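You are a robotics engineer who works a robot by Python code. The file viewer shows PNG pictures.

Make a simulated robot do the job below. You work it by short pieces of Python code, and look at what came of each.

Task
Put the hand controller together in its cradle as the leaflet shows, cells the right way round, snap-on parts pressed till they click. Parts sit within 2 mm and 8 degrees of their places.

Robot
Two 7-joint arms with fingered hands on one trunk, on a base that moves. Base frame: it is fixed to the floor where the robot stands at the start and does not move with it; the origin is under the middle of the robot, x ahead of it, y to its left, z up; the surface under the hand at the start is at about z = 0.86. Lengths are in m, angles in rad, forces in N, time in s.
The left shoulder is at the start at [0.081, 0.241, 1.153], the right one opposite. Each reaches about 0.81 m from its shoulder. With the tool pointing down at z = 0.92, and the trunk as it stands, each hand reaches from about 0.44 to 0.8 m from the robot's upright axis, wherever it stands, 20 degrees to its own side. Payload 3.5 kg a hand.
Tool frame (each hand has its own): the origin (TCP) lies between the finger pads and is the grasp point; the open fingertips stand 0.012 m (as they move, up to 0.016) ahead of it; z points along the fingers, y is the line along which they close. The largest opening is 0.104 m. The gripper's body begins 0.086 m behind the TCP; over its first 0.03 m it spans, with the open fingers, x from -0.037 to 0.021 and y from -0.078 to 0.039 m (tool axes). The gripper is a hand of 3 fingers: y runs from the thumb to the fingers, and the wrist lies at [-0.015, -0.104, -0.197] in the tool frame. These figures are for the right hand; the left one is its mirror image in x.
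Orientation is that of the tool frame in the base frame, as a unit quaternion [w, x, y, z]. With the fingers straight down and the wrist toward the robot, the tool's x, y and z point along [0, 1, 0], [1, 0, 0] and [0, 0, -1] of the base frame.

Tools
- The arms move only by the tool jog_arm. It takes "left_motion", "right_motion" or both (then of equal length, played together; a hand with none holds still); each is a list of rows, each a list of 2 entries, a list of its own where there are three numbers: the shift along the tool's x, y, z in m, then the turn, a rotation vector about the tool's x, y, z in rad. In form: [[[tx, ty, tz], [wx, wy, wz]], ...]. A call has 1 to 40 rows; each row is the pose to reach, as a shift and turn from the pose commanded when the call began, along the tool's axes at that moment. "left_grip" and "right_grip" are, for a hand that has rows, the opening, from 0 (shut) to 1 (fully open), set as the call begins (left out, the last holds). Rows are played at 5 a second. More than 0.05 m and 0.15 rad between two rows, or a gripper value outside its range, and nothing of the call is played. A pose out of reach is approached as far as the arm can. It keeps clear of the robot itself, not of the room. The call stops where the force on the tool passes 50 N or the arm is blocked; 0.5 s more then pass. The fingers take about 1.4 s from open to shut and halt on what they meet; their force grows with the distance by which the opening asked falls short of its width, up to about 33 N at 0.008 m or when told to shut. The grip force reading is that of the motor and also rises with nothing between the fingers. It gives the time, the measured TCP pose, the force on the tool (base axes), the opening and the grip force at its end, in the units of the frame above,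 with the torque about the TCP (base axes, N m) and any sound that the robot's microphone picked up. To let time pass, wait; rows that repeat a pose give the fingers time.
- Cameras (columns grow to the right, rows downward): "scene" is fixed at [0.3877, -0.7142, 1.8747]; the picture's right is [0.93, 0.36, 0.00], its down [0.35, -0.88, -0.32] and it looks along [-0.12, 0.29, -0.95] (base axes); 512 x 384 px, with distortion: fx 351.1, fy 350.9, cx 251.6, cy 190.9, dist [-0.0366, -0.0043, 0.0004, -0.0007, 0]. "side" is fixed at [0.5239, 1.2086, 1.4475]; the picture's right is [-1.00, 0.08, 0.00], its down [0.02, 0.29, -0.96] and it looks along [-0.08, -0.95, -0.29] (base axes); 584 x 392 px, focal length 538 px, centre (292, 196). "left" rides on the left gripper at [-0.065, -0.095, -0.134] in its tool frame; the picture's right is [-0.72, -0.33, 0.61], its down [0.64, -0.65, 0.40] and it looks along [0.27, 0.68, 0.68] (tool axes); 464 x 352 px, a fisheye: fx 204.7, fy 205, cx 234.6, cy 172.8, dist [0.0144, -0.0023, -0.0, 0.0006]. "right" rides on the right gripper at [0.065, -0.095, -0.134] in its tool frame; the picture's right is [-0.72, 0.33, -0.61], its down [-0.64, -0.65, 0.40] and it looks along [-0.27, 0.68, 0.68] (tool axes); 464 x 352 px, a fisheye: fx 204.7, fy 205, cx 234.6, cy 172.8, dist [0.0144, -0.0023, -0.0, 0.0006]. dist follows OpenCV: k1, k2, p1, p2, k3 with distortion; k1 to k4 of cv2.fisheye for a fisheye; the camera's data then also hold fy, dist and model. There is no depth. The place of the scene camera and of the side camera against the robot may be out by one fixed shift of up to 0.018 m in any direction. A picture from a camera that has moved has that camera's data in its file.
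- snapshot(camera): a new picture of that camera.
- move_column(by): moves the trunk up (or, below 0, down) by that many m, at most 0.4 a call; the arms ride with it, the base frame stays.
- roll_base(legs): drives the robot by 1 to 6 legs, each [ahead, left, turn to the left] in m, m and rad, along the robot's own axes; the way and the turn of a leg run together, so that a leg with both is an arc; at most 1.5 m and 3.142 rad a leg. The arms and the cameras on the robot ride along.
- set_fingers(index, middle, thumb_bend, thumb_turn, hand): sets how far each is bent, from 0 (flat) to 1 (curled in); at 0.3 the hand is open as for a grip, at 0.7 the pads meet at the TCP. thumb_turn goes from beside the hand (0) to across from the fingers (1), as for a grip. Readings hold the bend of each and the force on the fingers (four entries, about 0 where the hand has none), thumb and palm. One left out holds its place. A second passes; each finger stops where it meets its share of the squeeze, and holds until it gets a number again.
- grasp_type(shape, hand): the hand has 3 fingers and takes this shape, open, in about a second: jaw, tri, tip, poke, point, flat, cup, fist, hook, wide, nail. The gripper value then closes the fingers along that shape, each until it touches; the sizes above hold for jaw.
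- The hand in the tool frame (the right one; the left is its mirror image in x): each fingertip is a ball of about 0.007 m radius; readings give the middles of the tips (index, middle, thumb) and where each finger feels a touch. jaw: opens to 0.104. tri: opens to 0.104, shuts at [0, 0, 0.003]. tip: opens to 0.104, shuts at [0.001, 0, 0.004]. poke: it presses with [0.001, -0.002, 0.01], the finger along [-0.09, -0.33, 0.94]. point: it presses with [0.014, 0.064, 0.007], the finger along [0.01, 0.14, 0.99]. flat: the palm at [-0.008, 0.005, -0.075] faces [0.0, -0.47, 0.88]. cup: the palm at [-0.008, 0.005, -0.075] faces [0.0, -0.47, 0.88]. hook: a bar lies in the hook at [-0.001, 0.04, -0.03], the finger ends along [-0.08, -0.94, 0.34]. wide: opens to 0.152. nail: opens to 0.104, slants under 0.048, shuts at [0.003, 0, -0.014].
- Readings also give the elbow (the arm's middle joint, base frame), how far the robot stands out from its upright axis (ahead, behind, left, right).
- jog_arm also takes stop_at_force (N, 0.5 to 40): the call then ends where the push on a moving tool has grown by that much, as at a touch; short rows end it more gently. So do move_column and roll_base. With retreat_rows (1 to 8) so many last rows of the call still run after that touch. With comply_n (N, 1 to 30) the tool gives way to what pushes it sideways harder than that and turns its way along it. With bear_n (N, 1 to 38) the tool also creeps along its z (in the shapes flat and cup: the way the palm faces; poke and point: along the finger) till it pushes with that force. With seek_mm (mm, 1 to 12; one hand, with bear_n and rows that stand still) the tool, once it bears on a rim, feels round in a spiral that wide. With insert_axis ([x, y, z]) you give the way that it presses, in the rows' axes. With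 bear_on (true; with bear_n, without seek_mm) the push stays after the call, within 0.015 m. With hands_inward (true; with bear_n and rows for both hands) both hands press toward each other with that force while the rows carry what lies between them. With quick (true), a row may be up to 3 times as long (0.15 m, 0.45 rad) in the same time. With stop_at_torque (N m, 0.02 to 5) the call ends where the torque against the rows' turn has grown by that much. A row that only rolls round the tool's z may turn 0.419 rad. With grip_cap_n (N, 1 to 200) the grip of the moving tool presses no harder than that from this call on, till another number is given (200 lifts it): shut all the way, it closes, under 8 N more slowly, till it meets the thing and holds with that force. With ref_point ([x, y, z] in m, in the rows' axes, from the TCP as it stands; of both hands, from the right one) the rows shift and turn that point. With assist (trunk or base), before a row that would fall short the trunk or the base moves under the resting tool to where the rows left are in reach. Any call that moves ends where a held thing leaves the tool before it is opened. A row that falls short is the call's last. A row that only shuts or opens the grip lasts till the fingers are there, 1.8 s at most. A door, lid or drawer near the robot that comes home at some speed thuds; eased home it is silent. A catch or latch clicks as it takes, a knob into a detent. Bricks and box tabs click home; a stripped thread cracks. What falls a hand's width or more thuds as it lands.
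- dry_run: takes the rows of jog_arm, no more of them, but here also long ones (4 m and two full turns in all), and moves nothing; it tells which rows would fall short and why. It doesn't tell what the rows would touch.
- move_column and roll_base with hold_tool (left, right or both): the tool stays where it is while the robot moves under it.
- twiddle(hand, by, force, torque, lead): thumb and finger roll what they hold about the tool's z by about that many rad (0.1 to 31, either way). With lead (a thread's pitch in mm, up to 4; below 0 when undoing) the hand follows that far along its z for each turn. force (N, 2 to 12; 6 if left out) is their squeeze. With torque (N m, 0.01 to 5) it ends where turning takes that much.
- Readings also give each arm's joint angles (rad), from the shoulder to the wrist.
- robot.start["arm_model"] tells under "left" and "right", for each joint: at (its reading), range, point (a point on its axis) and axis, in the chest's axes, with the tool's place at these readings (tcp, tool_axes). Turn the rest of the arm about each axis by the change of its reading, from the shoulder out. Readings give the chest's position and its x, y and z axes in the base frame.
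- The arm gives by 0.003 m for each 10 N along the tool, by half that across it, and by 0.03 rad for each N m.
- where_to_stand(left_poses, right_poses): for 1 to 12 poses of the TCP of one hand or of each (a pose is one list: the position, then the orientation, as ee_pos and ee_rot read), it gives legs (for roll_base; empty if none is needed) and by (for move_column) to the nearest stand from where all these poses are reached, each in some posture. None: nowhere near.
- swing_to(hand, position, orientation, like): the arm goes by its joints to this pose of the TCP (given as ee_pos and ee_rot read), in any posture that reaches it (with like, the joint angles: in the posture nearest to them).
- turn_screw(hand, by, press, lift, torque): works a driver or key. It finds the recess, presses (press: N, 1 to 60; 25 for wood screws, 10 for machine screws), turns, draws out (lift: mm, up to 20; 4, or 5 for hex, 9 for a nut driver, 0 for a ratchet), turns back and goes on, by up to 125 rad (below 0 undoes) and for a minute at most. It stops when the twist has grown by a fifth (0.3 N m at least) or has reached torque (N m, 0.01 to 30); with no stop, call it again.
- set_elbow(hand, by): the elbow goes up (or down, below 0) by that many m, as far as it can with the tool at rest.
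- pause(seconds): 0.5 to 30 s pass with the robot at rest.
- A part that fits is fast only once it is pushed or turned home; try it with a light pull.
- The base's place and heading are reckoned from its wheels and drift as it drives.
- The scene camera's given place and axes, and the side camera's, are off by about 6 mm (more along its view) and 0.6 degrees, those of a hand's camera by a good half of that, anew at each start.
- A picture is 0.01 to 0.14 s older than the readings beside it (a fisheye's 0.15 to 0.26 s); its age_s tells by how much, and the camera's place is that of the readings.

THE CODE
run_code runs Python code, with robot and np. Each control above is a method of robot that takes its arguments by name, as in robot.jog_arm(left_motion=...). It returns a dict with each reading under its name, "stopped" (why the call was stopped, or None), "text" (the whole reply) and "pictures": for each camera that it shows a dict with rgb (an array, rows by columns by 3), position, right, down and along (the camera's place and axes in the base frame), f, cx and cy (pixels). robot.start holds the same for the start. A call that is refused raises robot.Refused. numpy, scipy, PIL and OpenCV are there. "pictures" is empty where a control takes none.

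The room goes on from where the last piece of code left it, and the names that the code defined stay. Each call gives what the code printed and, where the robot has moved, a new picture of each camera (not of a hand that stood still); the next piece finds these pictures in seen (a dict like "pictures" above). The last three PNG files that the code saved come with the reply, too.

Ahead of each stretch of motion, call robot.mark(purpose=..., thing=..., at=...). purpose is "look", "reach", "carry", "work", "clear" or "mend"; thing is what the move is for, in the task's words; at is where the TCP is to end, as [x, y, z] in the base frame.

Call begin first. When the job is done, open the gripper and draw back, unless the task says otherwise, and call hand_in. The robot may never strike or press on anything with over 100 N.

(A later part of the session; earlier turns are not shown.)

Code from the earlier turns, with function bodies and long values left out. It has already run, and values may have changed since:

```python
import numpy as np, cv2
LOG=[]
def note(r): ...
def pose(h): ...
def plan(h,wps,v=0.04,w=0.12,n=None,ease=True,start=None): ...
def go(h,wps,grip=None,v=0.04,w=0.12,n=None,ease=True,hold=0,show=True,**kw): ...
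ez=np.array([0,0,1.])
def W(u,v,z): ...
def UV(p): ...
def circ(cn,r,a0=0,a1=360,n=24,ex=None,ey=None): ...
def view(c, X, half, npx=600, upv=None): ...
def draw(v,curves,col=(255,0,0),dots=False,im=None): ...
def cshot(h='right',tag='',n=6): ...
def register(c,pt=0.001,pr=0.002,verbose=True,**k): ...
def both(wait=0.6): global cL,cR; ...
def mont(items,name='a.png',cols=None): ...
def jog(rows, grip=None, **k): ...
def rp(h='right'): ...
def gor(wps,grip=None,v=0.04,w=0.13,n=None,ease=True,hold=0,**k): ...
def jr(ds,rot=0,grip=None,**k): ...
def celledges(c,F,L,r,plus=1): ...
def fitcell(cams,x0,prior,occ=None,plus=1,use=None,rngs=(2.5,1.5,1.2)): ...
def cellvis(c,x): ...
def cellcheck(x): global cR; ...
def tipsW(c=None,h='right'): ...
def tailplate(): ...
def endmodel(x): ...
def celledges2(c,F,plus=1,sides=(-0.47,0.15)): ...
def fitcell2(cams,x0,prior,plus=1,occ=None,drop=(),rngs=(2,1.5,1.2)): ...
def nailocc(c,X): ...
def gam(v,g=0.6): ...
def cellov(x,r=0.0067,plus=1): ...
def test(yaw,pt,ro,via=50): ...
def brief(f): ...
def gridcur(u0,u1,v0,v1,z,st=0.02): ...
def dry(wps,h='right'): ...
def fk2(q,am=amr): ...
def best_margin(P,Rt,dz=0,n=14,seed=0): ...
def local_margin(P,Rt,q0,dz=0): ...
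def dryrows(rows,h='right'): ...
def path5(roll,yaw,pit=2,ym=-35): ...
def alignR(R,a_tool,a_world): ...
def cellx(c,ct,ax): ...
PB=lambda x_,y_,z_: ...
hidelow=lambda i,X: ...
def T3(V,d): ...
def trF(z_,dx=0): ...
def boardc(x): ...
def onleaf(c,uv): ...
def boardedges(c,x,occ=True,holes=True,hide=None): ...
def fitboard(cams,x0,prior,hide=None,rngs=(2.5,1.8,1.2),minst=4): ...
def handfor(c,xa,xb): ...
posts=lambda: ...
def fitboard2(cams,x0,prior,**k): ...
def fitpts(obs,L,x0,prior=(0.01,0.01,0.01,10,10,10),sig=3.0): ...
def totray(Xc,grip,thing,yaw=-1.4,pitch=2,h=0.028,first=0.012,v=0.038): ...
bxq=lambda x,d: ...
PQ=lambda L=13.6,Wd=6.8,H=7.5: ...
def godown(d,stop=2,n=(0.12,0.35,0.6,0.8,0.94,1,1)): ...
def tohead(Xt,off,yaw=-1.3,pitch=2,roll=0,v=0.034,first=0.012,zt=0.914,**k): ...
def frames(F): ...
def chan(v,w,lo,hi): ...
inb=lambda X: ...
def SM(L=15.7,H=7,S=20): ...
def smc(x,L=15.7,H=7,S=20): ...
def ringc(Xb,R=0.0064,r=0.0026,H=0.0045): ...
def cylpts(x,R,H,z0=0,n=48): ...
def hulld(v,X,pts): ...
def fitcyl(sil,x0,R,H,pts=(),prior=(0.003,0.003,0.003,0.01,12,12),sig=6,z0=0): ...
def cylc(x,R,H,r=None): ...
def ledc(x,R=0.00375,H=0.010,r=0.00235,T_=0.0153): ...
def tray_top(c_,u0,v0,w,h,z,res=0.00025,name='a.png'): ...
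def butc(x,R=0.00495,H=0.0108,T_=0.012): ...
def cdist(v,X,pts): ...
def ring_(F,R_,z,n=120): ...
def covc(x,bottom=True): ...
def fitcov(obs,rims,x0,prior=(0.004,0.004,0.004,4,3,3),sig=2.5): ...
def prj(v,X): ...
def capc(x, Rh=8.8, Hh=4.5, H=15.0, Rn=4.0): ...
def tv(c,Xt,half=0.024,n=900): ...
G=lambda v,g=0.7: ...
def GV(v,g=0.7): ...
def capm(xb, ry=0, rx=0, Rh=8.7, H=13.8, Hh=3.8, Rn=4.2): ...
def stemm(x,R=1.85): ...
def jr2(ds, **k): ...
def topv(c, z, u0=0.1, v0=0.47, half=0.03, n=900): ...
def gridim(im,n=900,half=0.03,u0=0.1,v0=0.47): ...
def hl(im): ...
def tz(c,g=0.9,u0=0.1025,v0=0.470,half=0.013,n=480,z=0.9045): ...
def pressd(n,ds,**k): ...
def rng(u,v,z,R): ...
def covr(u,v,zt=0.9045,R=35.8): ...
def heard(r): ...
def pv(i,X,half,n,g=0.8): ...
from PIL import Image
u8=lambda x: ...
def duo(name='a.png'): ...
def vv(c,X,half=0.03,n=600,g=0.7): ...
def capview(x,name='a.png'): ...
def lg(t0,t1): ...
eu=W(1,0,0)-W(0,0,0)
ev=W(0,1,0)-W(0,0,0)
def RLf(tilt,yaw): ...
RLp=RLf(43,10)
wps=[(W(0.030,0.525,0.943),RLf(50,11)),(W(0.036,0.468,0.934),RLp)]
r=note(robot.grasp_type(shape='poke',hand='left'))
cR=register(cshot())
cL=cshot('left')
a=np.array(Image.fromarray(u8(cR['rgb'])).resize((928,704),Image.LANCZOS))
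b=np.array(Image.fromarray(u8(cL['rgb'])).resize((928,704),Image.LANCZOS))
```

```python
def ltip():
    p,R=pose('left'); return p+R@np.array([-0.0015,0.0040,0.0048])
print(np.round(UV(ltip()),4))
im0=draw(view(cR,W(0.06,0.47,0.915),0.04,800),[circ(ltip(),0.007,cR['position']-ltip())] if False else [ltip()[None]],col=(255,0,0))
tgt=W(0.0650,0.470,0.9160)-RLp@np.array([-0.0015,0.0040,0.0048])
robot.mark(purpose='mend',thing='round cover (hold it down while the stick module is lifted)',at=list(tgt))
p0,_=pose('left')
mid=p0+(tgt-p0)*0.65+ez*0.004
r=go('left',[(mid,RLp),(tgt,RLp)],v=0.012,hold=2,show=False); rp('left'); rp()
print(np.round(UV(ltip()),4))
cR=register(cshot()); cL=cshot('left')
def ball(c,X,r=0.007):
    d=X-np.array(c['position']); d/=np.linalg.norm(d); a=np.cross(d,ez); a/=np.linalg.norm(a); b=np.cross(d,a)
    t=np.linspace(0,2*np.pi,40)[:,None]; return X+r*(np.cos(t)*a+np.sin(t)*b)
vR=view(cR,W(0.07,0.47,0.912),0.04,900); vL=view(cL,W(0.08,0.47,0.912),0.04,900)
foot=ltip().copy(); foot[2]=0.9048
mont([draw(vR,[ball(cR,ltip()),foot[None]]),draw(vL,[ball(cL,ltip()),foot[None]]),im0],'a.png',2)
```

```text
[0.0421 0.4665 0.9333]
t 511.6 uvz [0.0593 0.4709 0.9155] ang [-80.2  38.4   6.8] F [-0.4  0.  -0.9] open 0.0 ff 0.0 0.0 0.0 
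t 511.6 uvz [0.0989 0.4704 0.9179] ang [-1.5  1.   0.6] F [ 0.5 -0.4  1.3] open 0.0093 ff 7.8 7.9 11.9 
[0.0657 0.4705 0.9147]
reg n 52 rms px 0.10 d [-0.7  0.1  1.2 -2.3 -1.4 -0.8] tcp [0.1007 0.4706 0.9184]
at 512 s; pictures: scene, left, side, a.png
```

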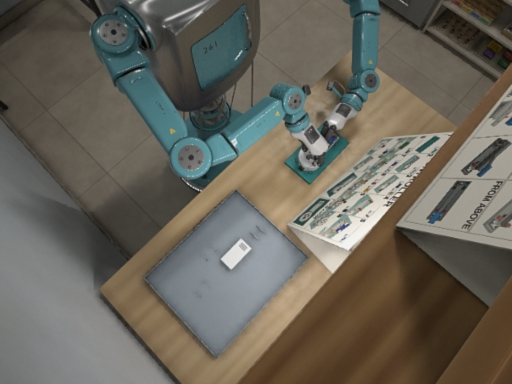

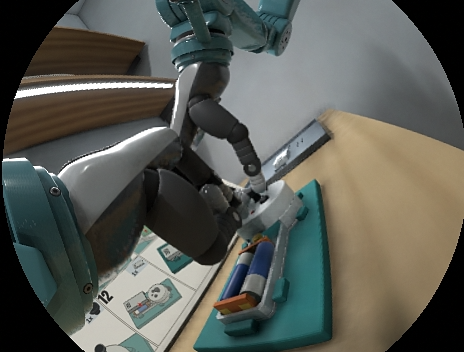

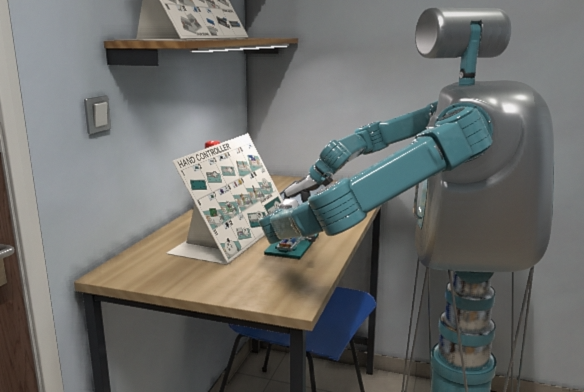

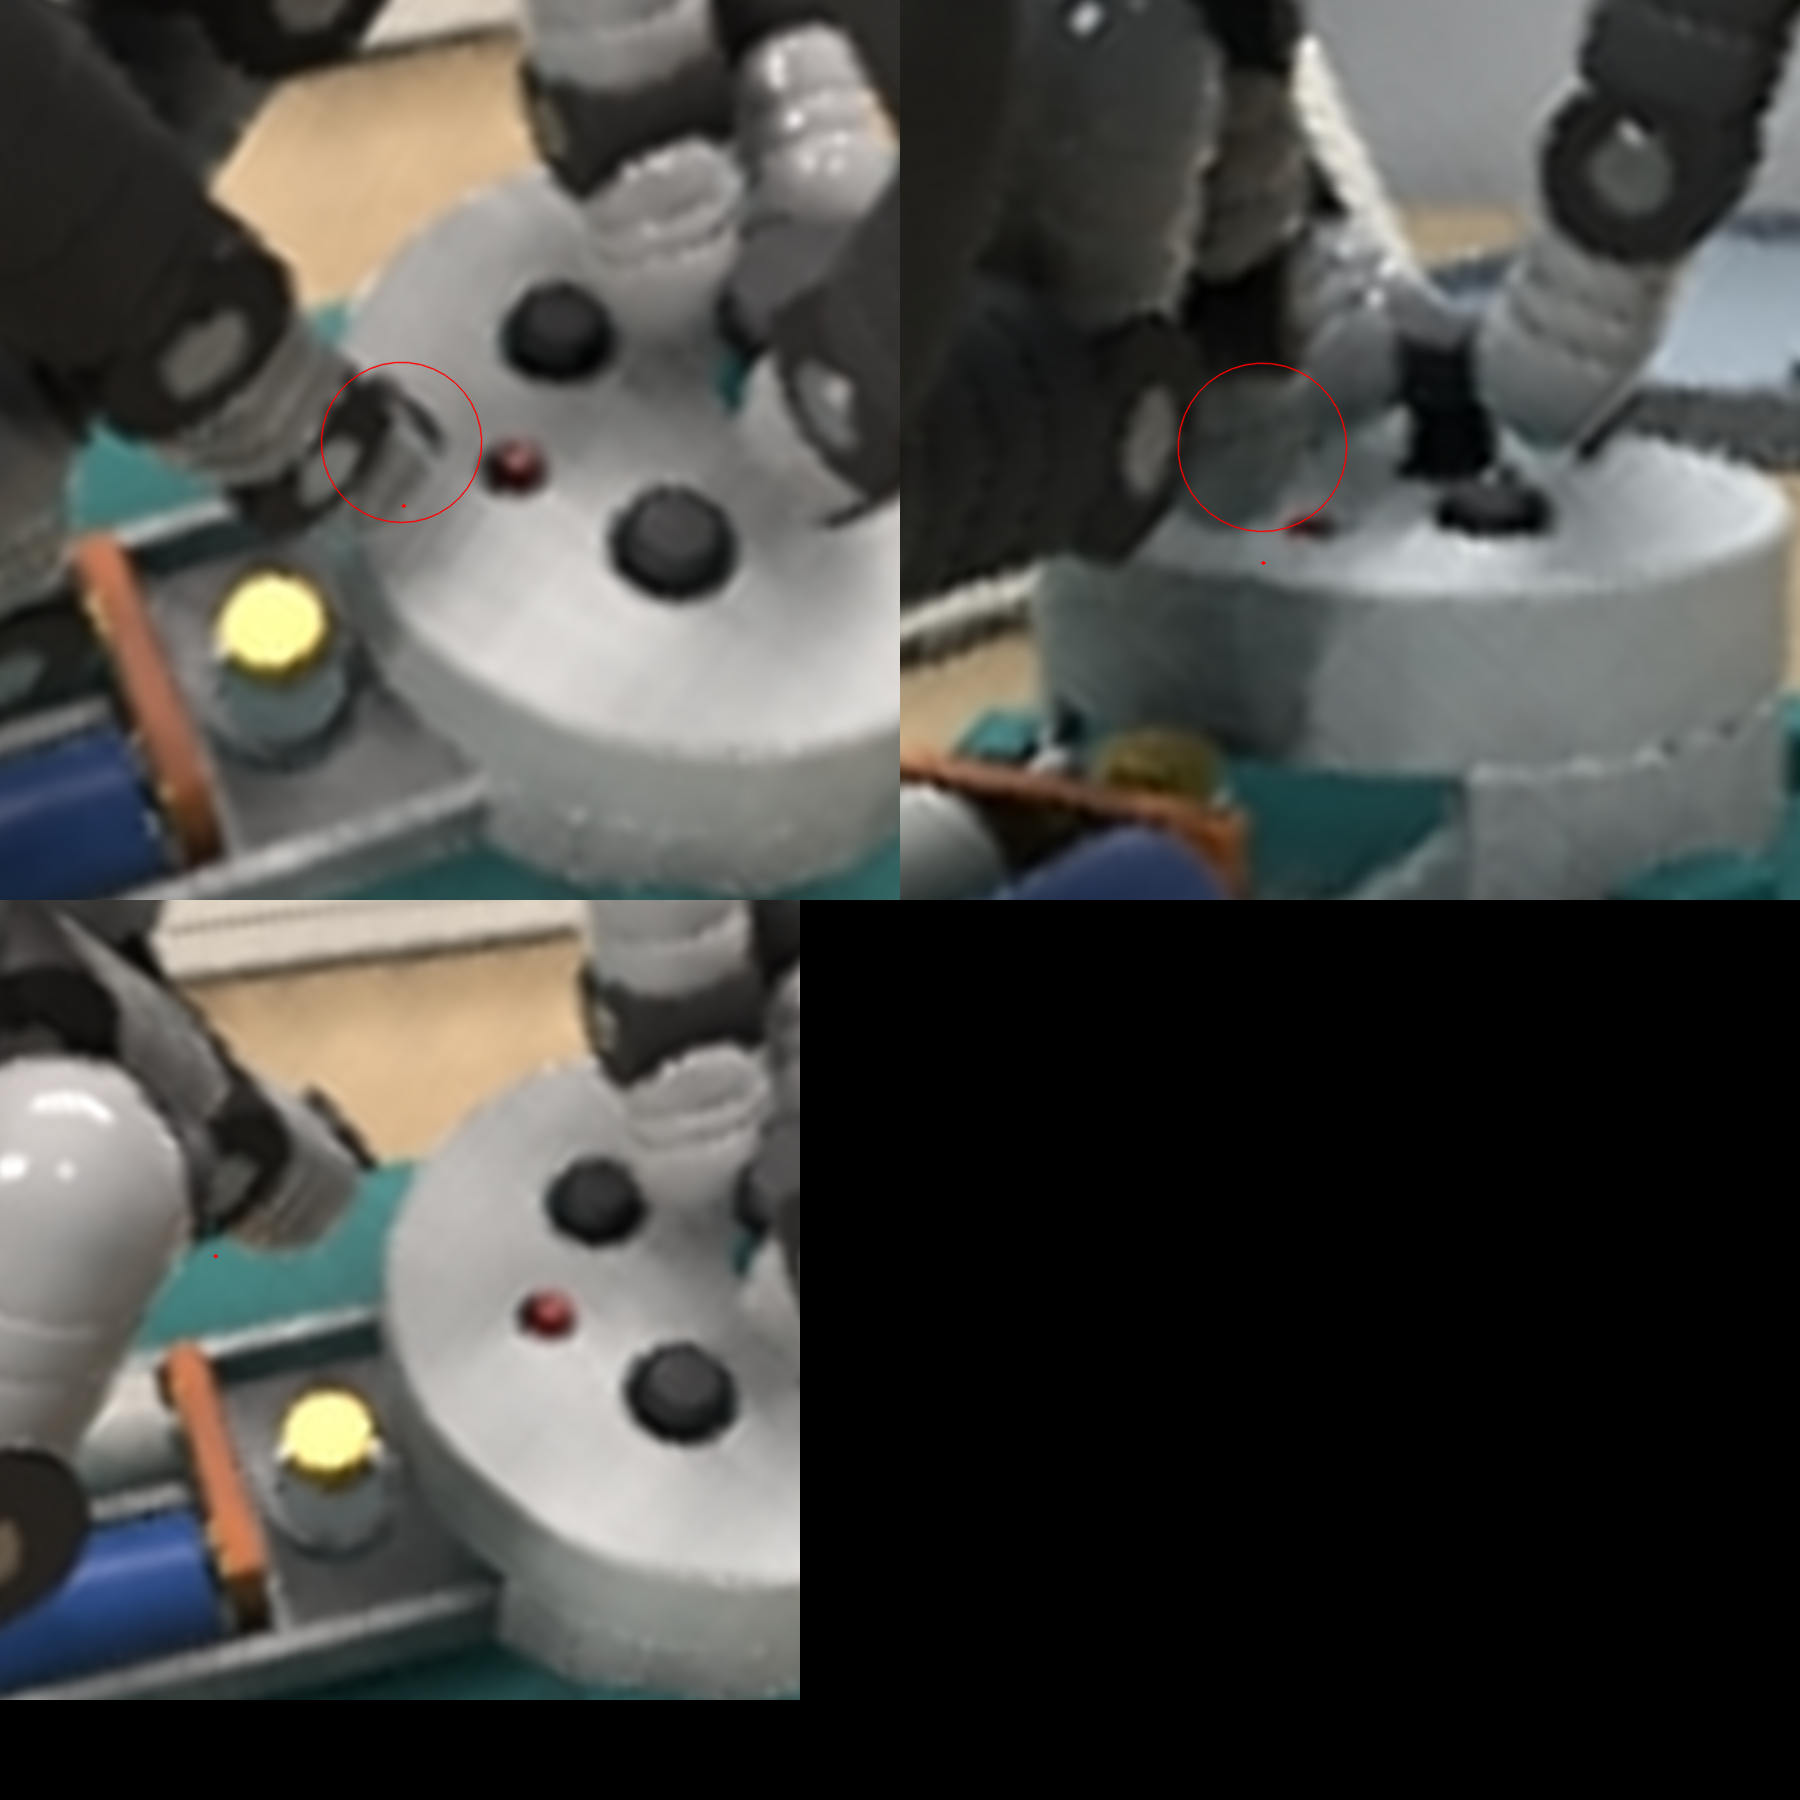

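```python
def lrows(ds):
    p,R=pose('left')
    return [[(R.T@(d[0]*eu+d[1]*ev+d[2]*ez)).tolist(),[0.,0.,0.]] for d in ds]
def lpress(n,ds,**k):
    p,R=pose('left')
    r=note(robot.jog_arm(left_motion=lrows(ds),bear_n=n,insert_axis=(R.T@-ez).tolist(),**k))
    rp('left'); rp(); heard(r); print(r['stopped'],r['left_fingertips'][0],r['left_finger forces'],r.get('left_touch'))
    return r
r=note(robot.jog_arm(left_motion=lrows([(0.0015,0,-0.001),(0.002,0,-0.0022)])))
r=lpress(14,[(0,0,0)]*7,bear_on=True)
def look2(name='a.png'):
    global cR,cL
    cR=register(cshot()); cL=cshot('left')
    mont([vv(cR,W(0.085,0.47,0.910),0.035,900),hl(vv(cL,W(0.1030,0.4703,0.908),0.024,900,0.55))],name,2)
look2()
```

```text
t 514.5 uvz [0.0613 0.4721 0.9084] ang [-80.   38.9   6.9] F [-2.  -2.7 13.1] open 0.0 ff 13.4 0.1 0.0 
t 514.5 uvz [0.1009 0.4681 0.9178] ang [-1.5  1.   0.7] F [-0.4 -0.2  1.7] open 0.009 ff 7.8 8.1 11.8 
None [-0.0019, 0.0022, 0.0038] [13.4, 0.1, 0.1, 0.0, 0.0, 0.1] [[-0.0018, -0.0013, 0.0061], None, None]
reg n 56 rms px 0.09 d [ 0.5 -1.6  0.8 -0.3 -0.1 -1.3] tcp [0.1004 0.4696 0.9185]
at 514 s; pictures: scene, left, side, a.png
```

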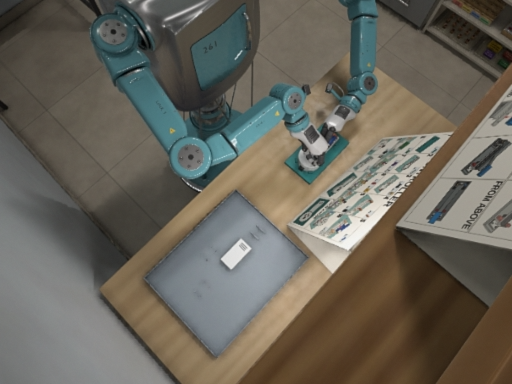

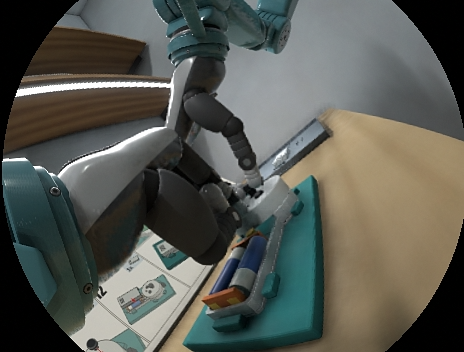

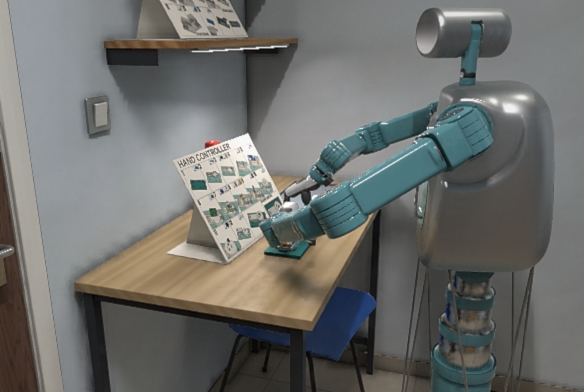

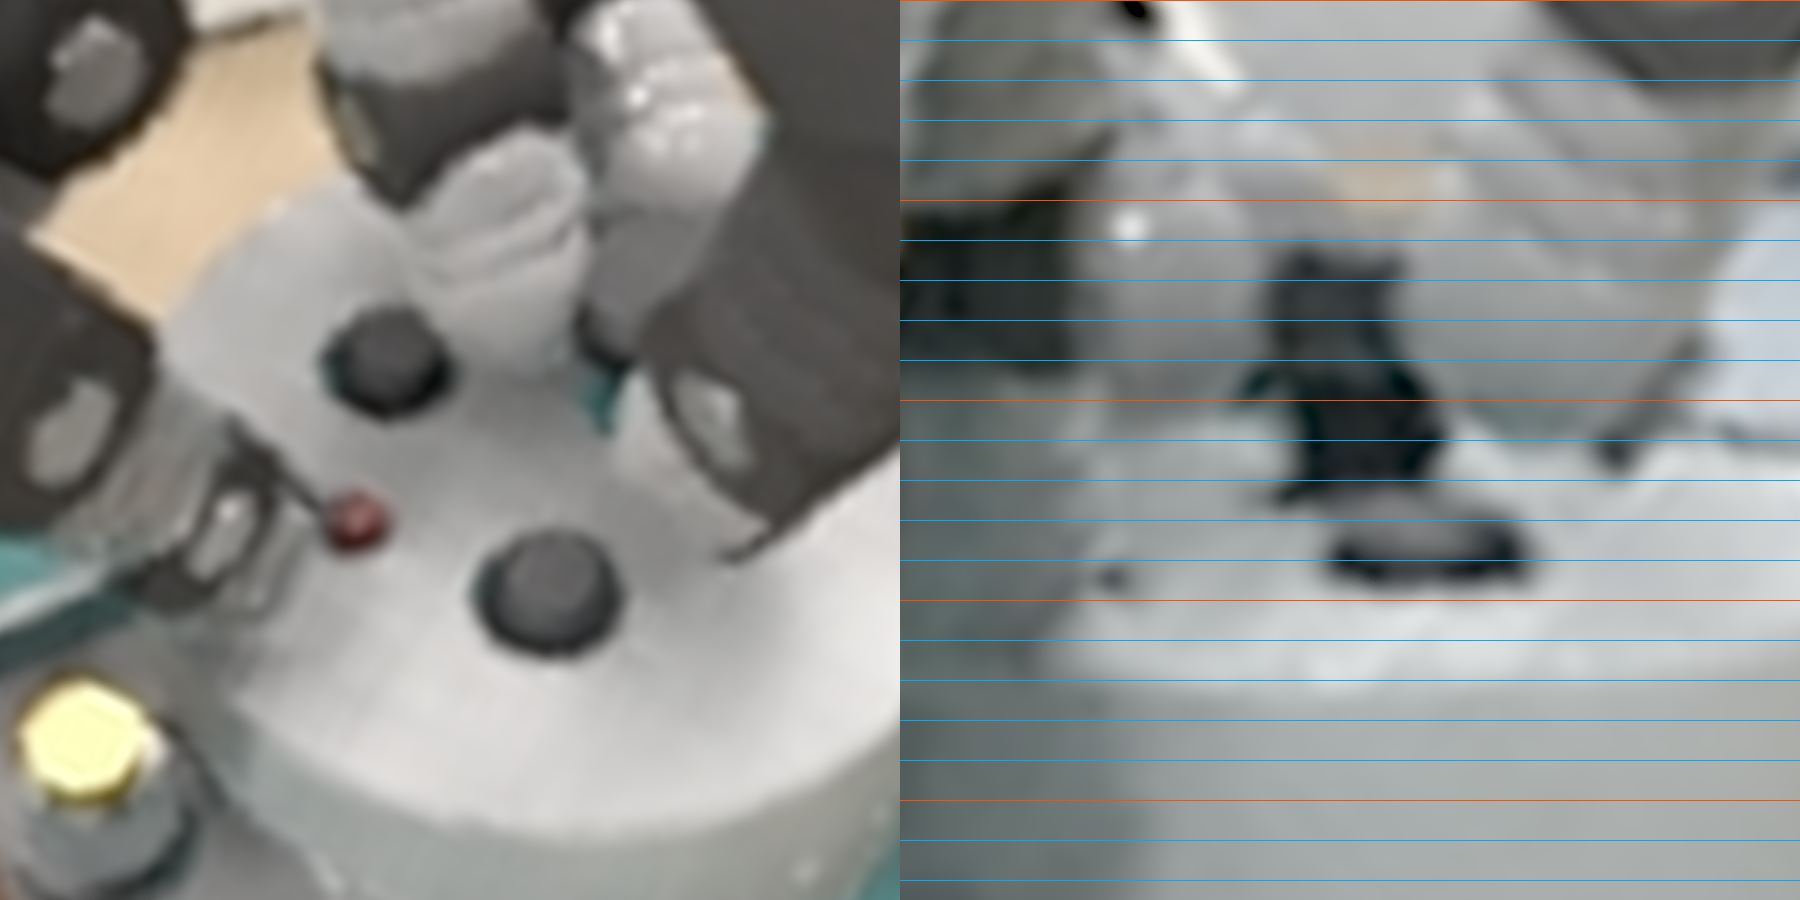

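```python
robot.mark(purpose='mend',thing='stick module',at=list(W(0.1005,0.4706,0.923)))
r=jr([(0,0.0004,0.0006),(0,0.0009,0.0016),(0,0.001,0.0028),(-0.0002,0.0011,0.004),(-0.0004,0.0012,0.005),(-0.0006,0.0013,0.0057),(-0.0006,0.0013,0.0057),(-0.0006,0.0013,0.0057),(-0.0006,0.0013,0.0057)],grip=0,grip_cap_n=26)
heard(r); rp('left'); print(r['right_touch'],r['right_fingertips'],r['right_wrist_torque'])
look2()
```

```text
t 516.8 uvz [0.0991 0.4726 0.9249] ang [-1.6  0.9  0.7] F [-1.2  3.4  1.5] open 0.0004 ff 0.0 3.7 0.1 
   | heard: pop
t 516.8 uvz [0.0615 0.4723 0.9089] ang [-80.   38.9   6.9] F [-1.6 -2.4 14.9] open 0.0 ff 14.5 0.0 0.0 
[None, [-0.0101, -0.0017, 0.0026], None] [[0.0064, 0.0068, 0.0048], [-0.011, 0.003, 0.001], [0.003, -0.0007, 0.0]] [0.01, 0.0, 0.06]
reg n 56 rms px 0.16 d [-0.4  0.1  1.3 -0.9 -2.1 -1. ] tcp [0.0999 0.4721 0.9246]
at 517 s; pictures: scene, right, side, a.png
```

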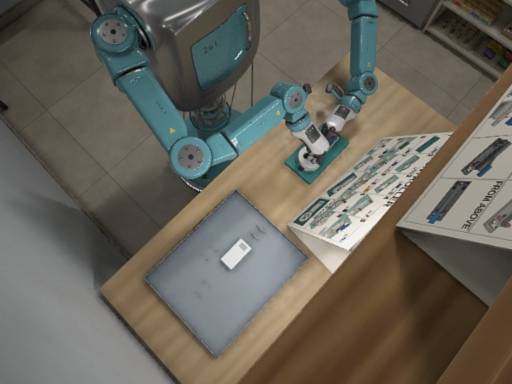

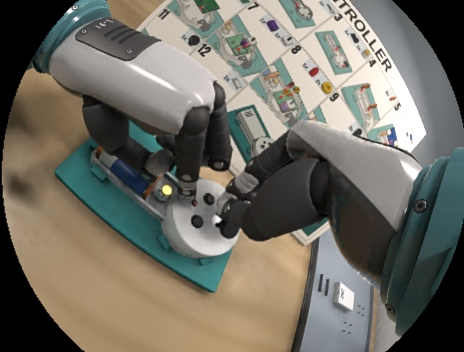

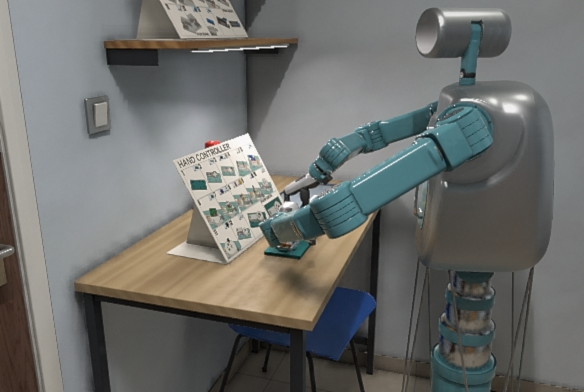

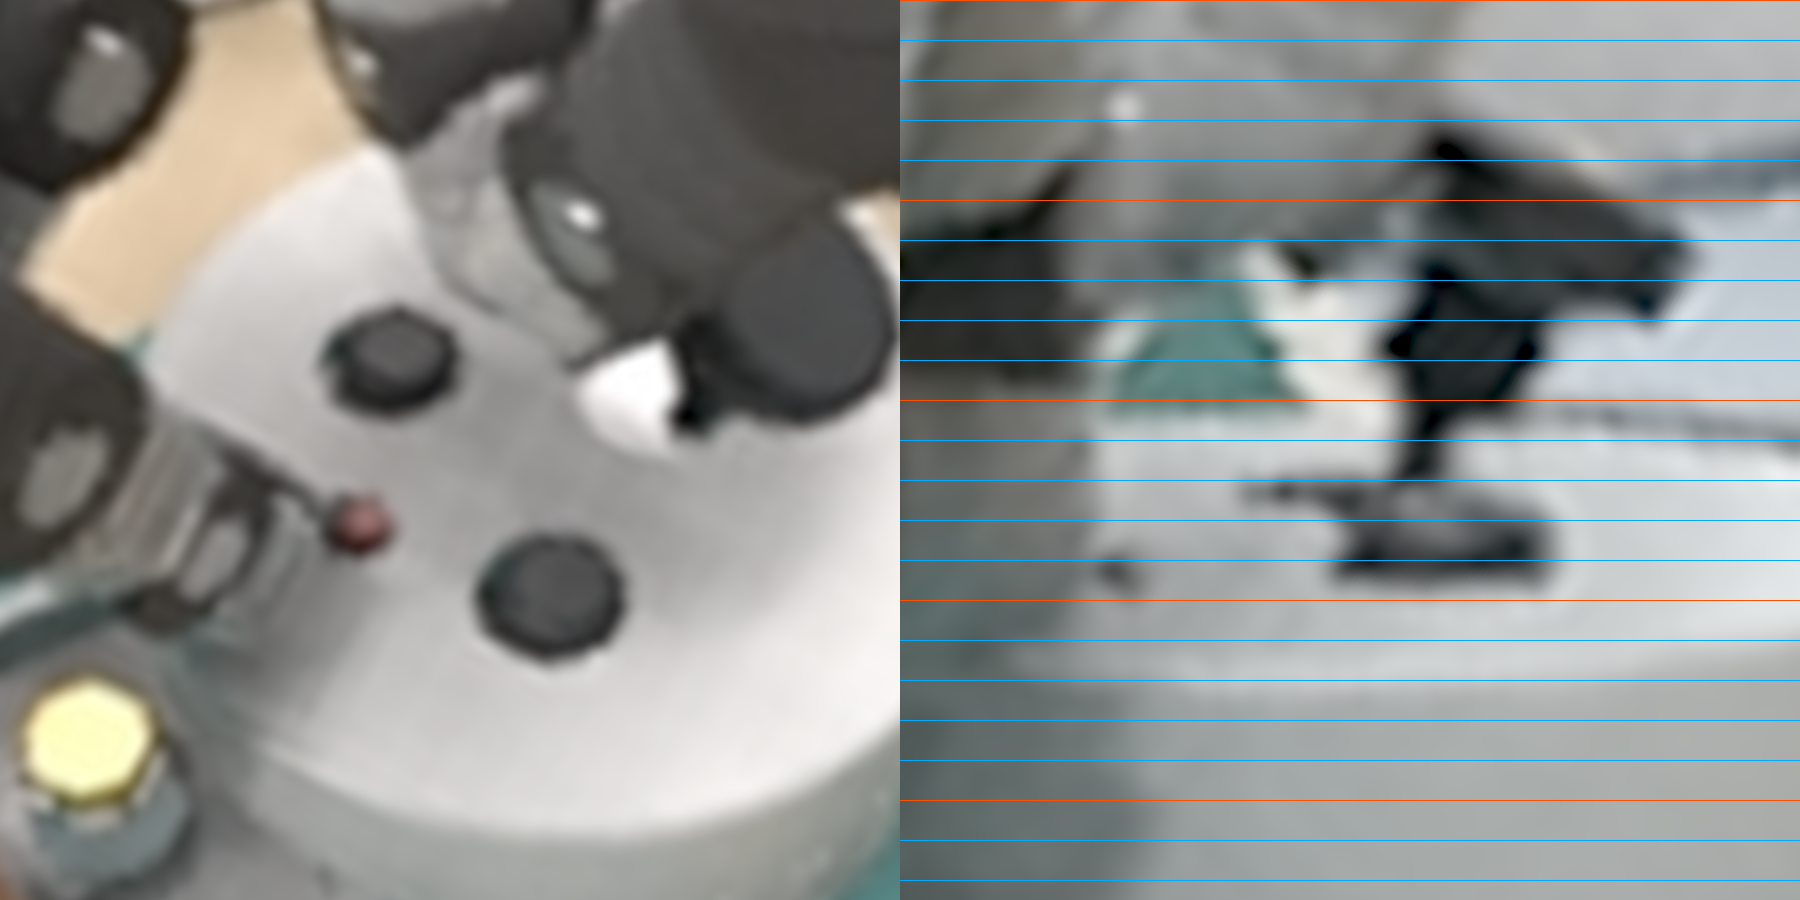

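```python
print(r['text'][:900])
sc=robot.snapshot(camera='side')['pictures']['side']
mont([vv(cR,W(0.107,0.466,0.912),0.024,900,0.5),vv(cL,W(0.107,0.466,0.912),0.024,900,0.5),u8(gridim(topv(cR,0.9045))),vv(cL,W(0.09,0.466,0.9),0.06,900,0.5)],'a.png',2)
print(np.round([UV(x) for x in tipsW(cR)],4))
```

```text
t: 516.8
left_ee_pos: [0.4144, -0.2347, 0.9089]
left_ee_rot: [0.369, 0.923, -0.098, -0.039]
left_wrist_force: [-1.6, 2.4, 14.9]
left_mean force: [-1.64, 1.8, 14.24]
left_still pressing with: 14
left_wrist_torque: [-0.01, 0.09, 0.02]
left_opening: 0.0
left_grasp_force: 0.0
left_shape: poke
left_bend: [0.7, 0.93, 1.0, 1.0]
left_finger forces: [14.5, 0.0, 0.1, 0.0, 0.0, 0.0]
left_fingertips: [[-0.0015, 0.0008, 0.0035], [0.0089, -0.0024, -0.0474], [-0.006, -0.0024, -0.0413]]
left_touch: [[-0.0017, -0.0011, 0.006], -, -]
left_joint angles: [1.134, 0.653, -1.599, 1.386, -0.033, 0.59, 1.058]
left_elbow: [0.3603, 0.1965, 1.1033]
right_ee_pos: [0.4006, -0.2696, 0.9249]
right_ee_rot: [0.009, 0.837, 0.547, -0.003]
right_wrist_force: [3.6, -0.2, 1.5]
right_mean force: [3.86, 0.86, 0.61]
right_wrist_torque: [0.01, 0.0, 0.06]
right_opening: 0.0004
right_grasp_force: 25.7
right_shape: jaw
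right_bend: [
[[0.0937 0.4791 0.9218]
 [0.1109 0.4748 0.9258]
 [0.0968 0.4714 0.9265]]
at 517 s; pictures: a.png
```

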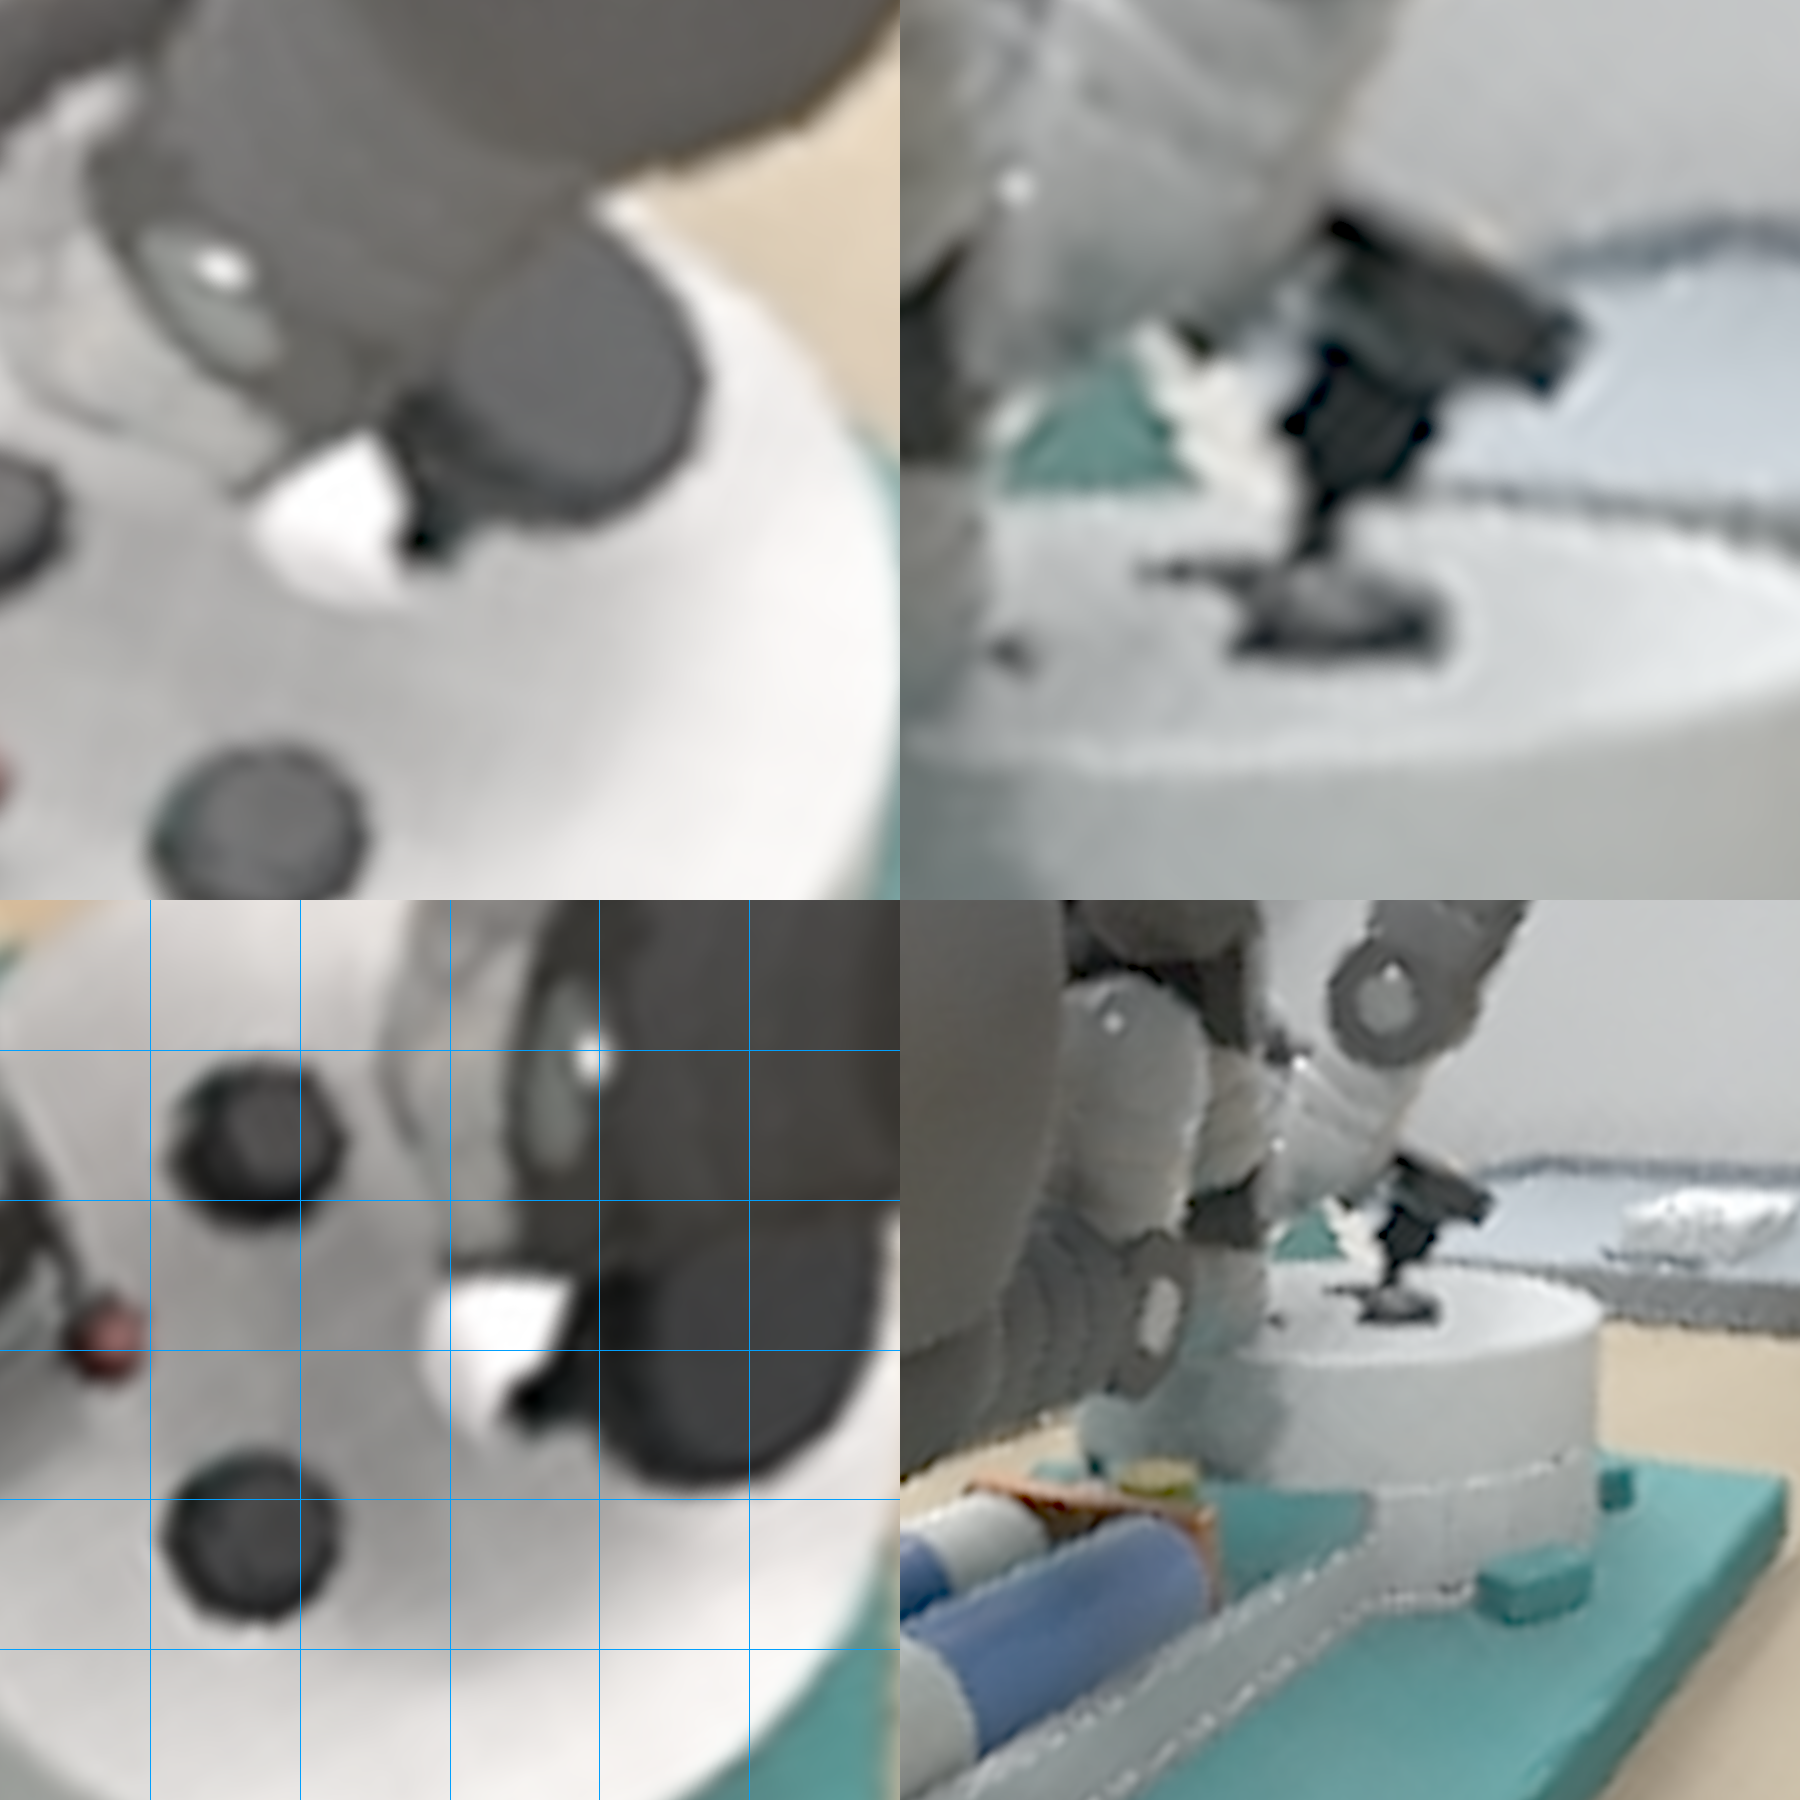

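```python
robot.mark(purpose='mend',thing='stick cap',at=list(W(0.099,0.480,0.934)))
r=jr([(0,0.0008,0),(0,0.0016,0),(0,0.0025,0.0002),(-0.0002,0.0035,0.0006),(-0.0004,0.0047,0.0015),(-0.0006,0.006,0.003),(-0.0008,0.007,0.005),(-0.001,0.0077,0.0075),(-0.001,0.008,0.0095),(-0.001,0.008,0.0095),(-0.001,0.008,0.0095)])
heard(r)
def look4(name='a.png'):
    global cR,cL
    cR=register(cshot()); cL=cshot('left')
    mont([vv(cR,W(0.104,0.469,0.912),0.024,900,0.5),hl(vv(cL,W(0.104,0.469,0.912),0.024,900,0.5)),u8(gridim(topv(cR,0.9045))),vv(cL,W(0.09,0.466,0.9),0.06,900,0.5)],name,2)
look4()
```

```text
t 518.9 uvz [0.0981 0.4776 0.9279] ang [-1.6  0.9  0.5] F [-0.9  0.5 -0.6] open 0.0003 ff 0.0 0.0 0.0 STOP
   | stopped in row 8 (right hand): the held thing left the tool; the commanded pose is now the measured one
reg n 57 rms px 0.09 d [-0.1 -0.1  0.4 -0.5 -0.3 -0.1] tcp [0.099  0.4777 0.9279]
at 519 s; pictures: scene, right, side, a.png
```

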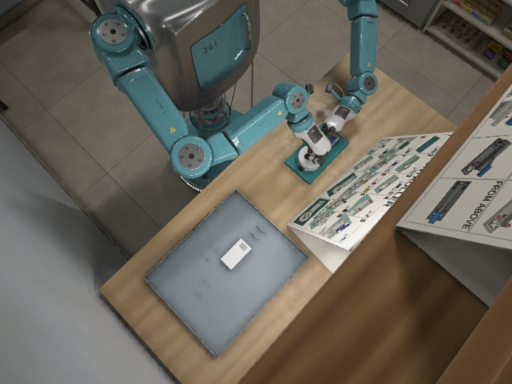

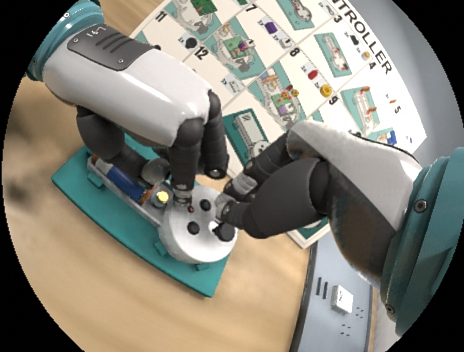

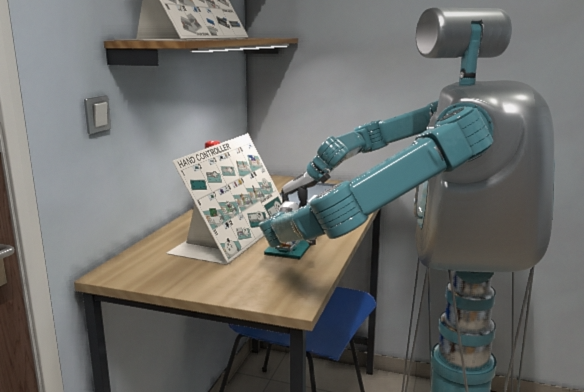

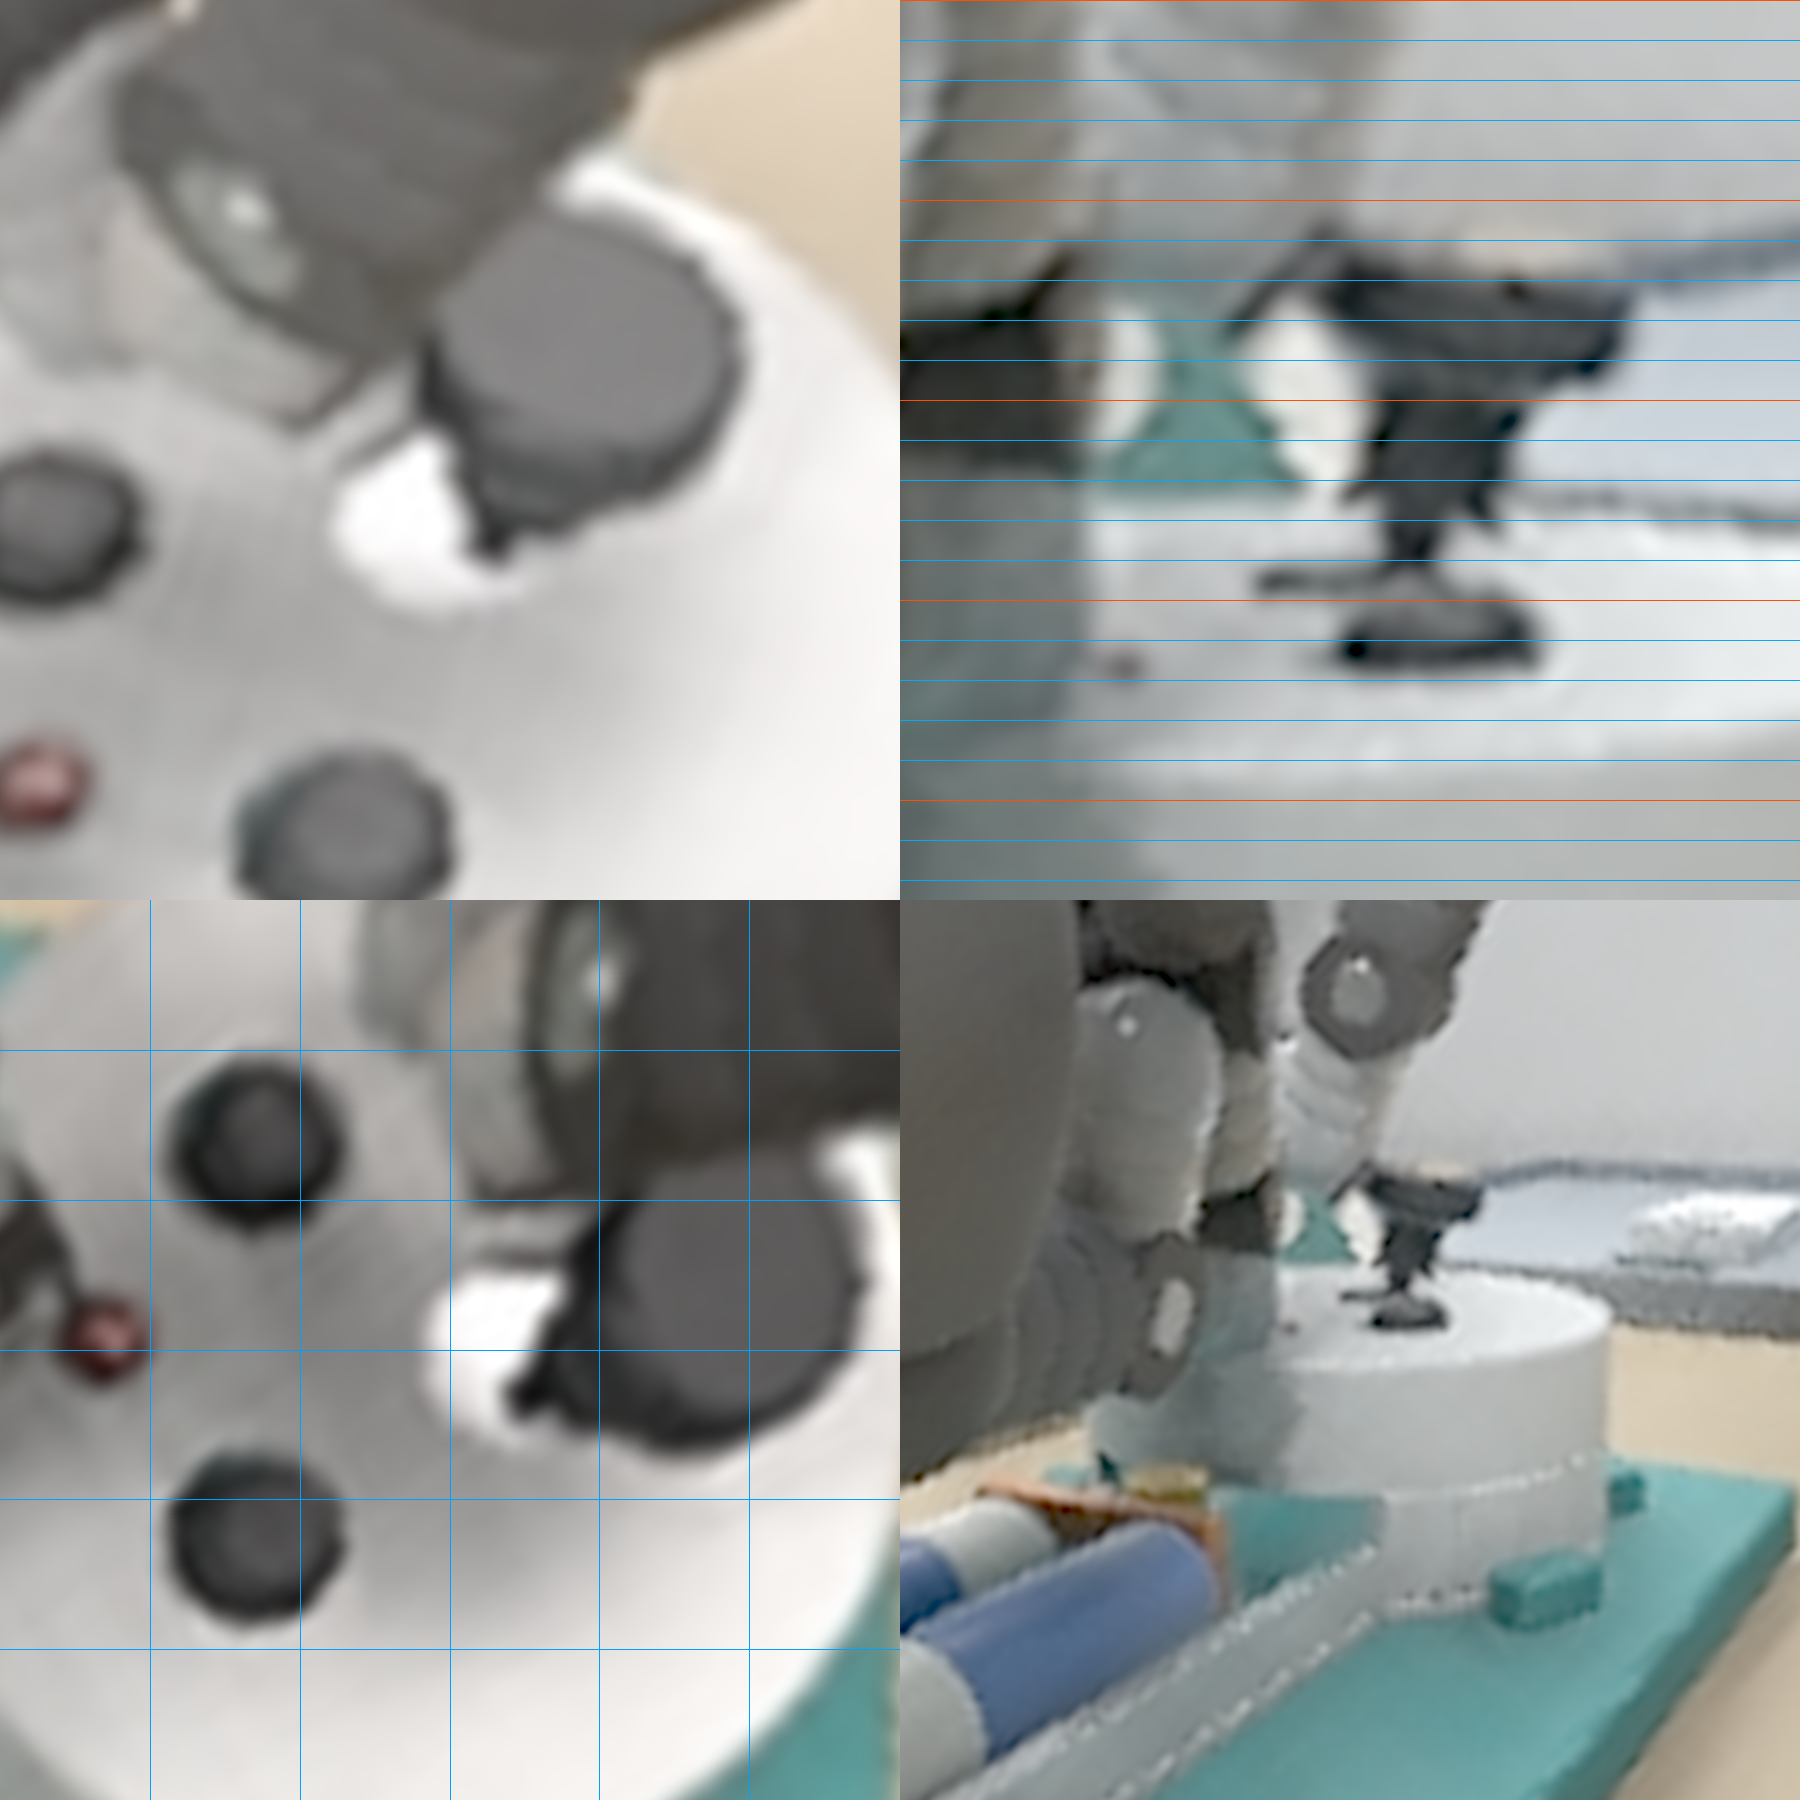

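```python
def capv(x,ry,rx,name='a.png',dL=(0,0,0)):
    c2=dict(cL); c2['position']=np.array(cL['position'])+dL[0]*eu+dL[1]*ev+dL[2]*ez
    vR=view(cR,W(0.100,0.467,0.912),0.028,900); vL=view(c2,W(0.100,0.467,0.912),0.028,900)
    cs=[rng(0.1040,0.4703,0.9048,6),rng(0.0868,0.4572,0.9048,5.8),rng(0.0868,0.4835,0.9048,5.8),rng(0.0768,0.4704,0.9048,3),rng(0.0943,0.4702,0.9048,35.8)]
    a=draw(vR,cs,col=(0,200,0),im=G(vR,0.6)); a=draw(vR,capm(x,ry,rx),im=a)
    b=draw(vL,cs,col=(0,200,0),im=G(vL,0.6)); b=draw(vL,capm(x,ry,rx),im=b)
    mont([a,b],name,2)
capv([0.1052,0.4660,0.9078],3,-12)
```

```text
at 519 s; pictures: a.png
```

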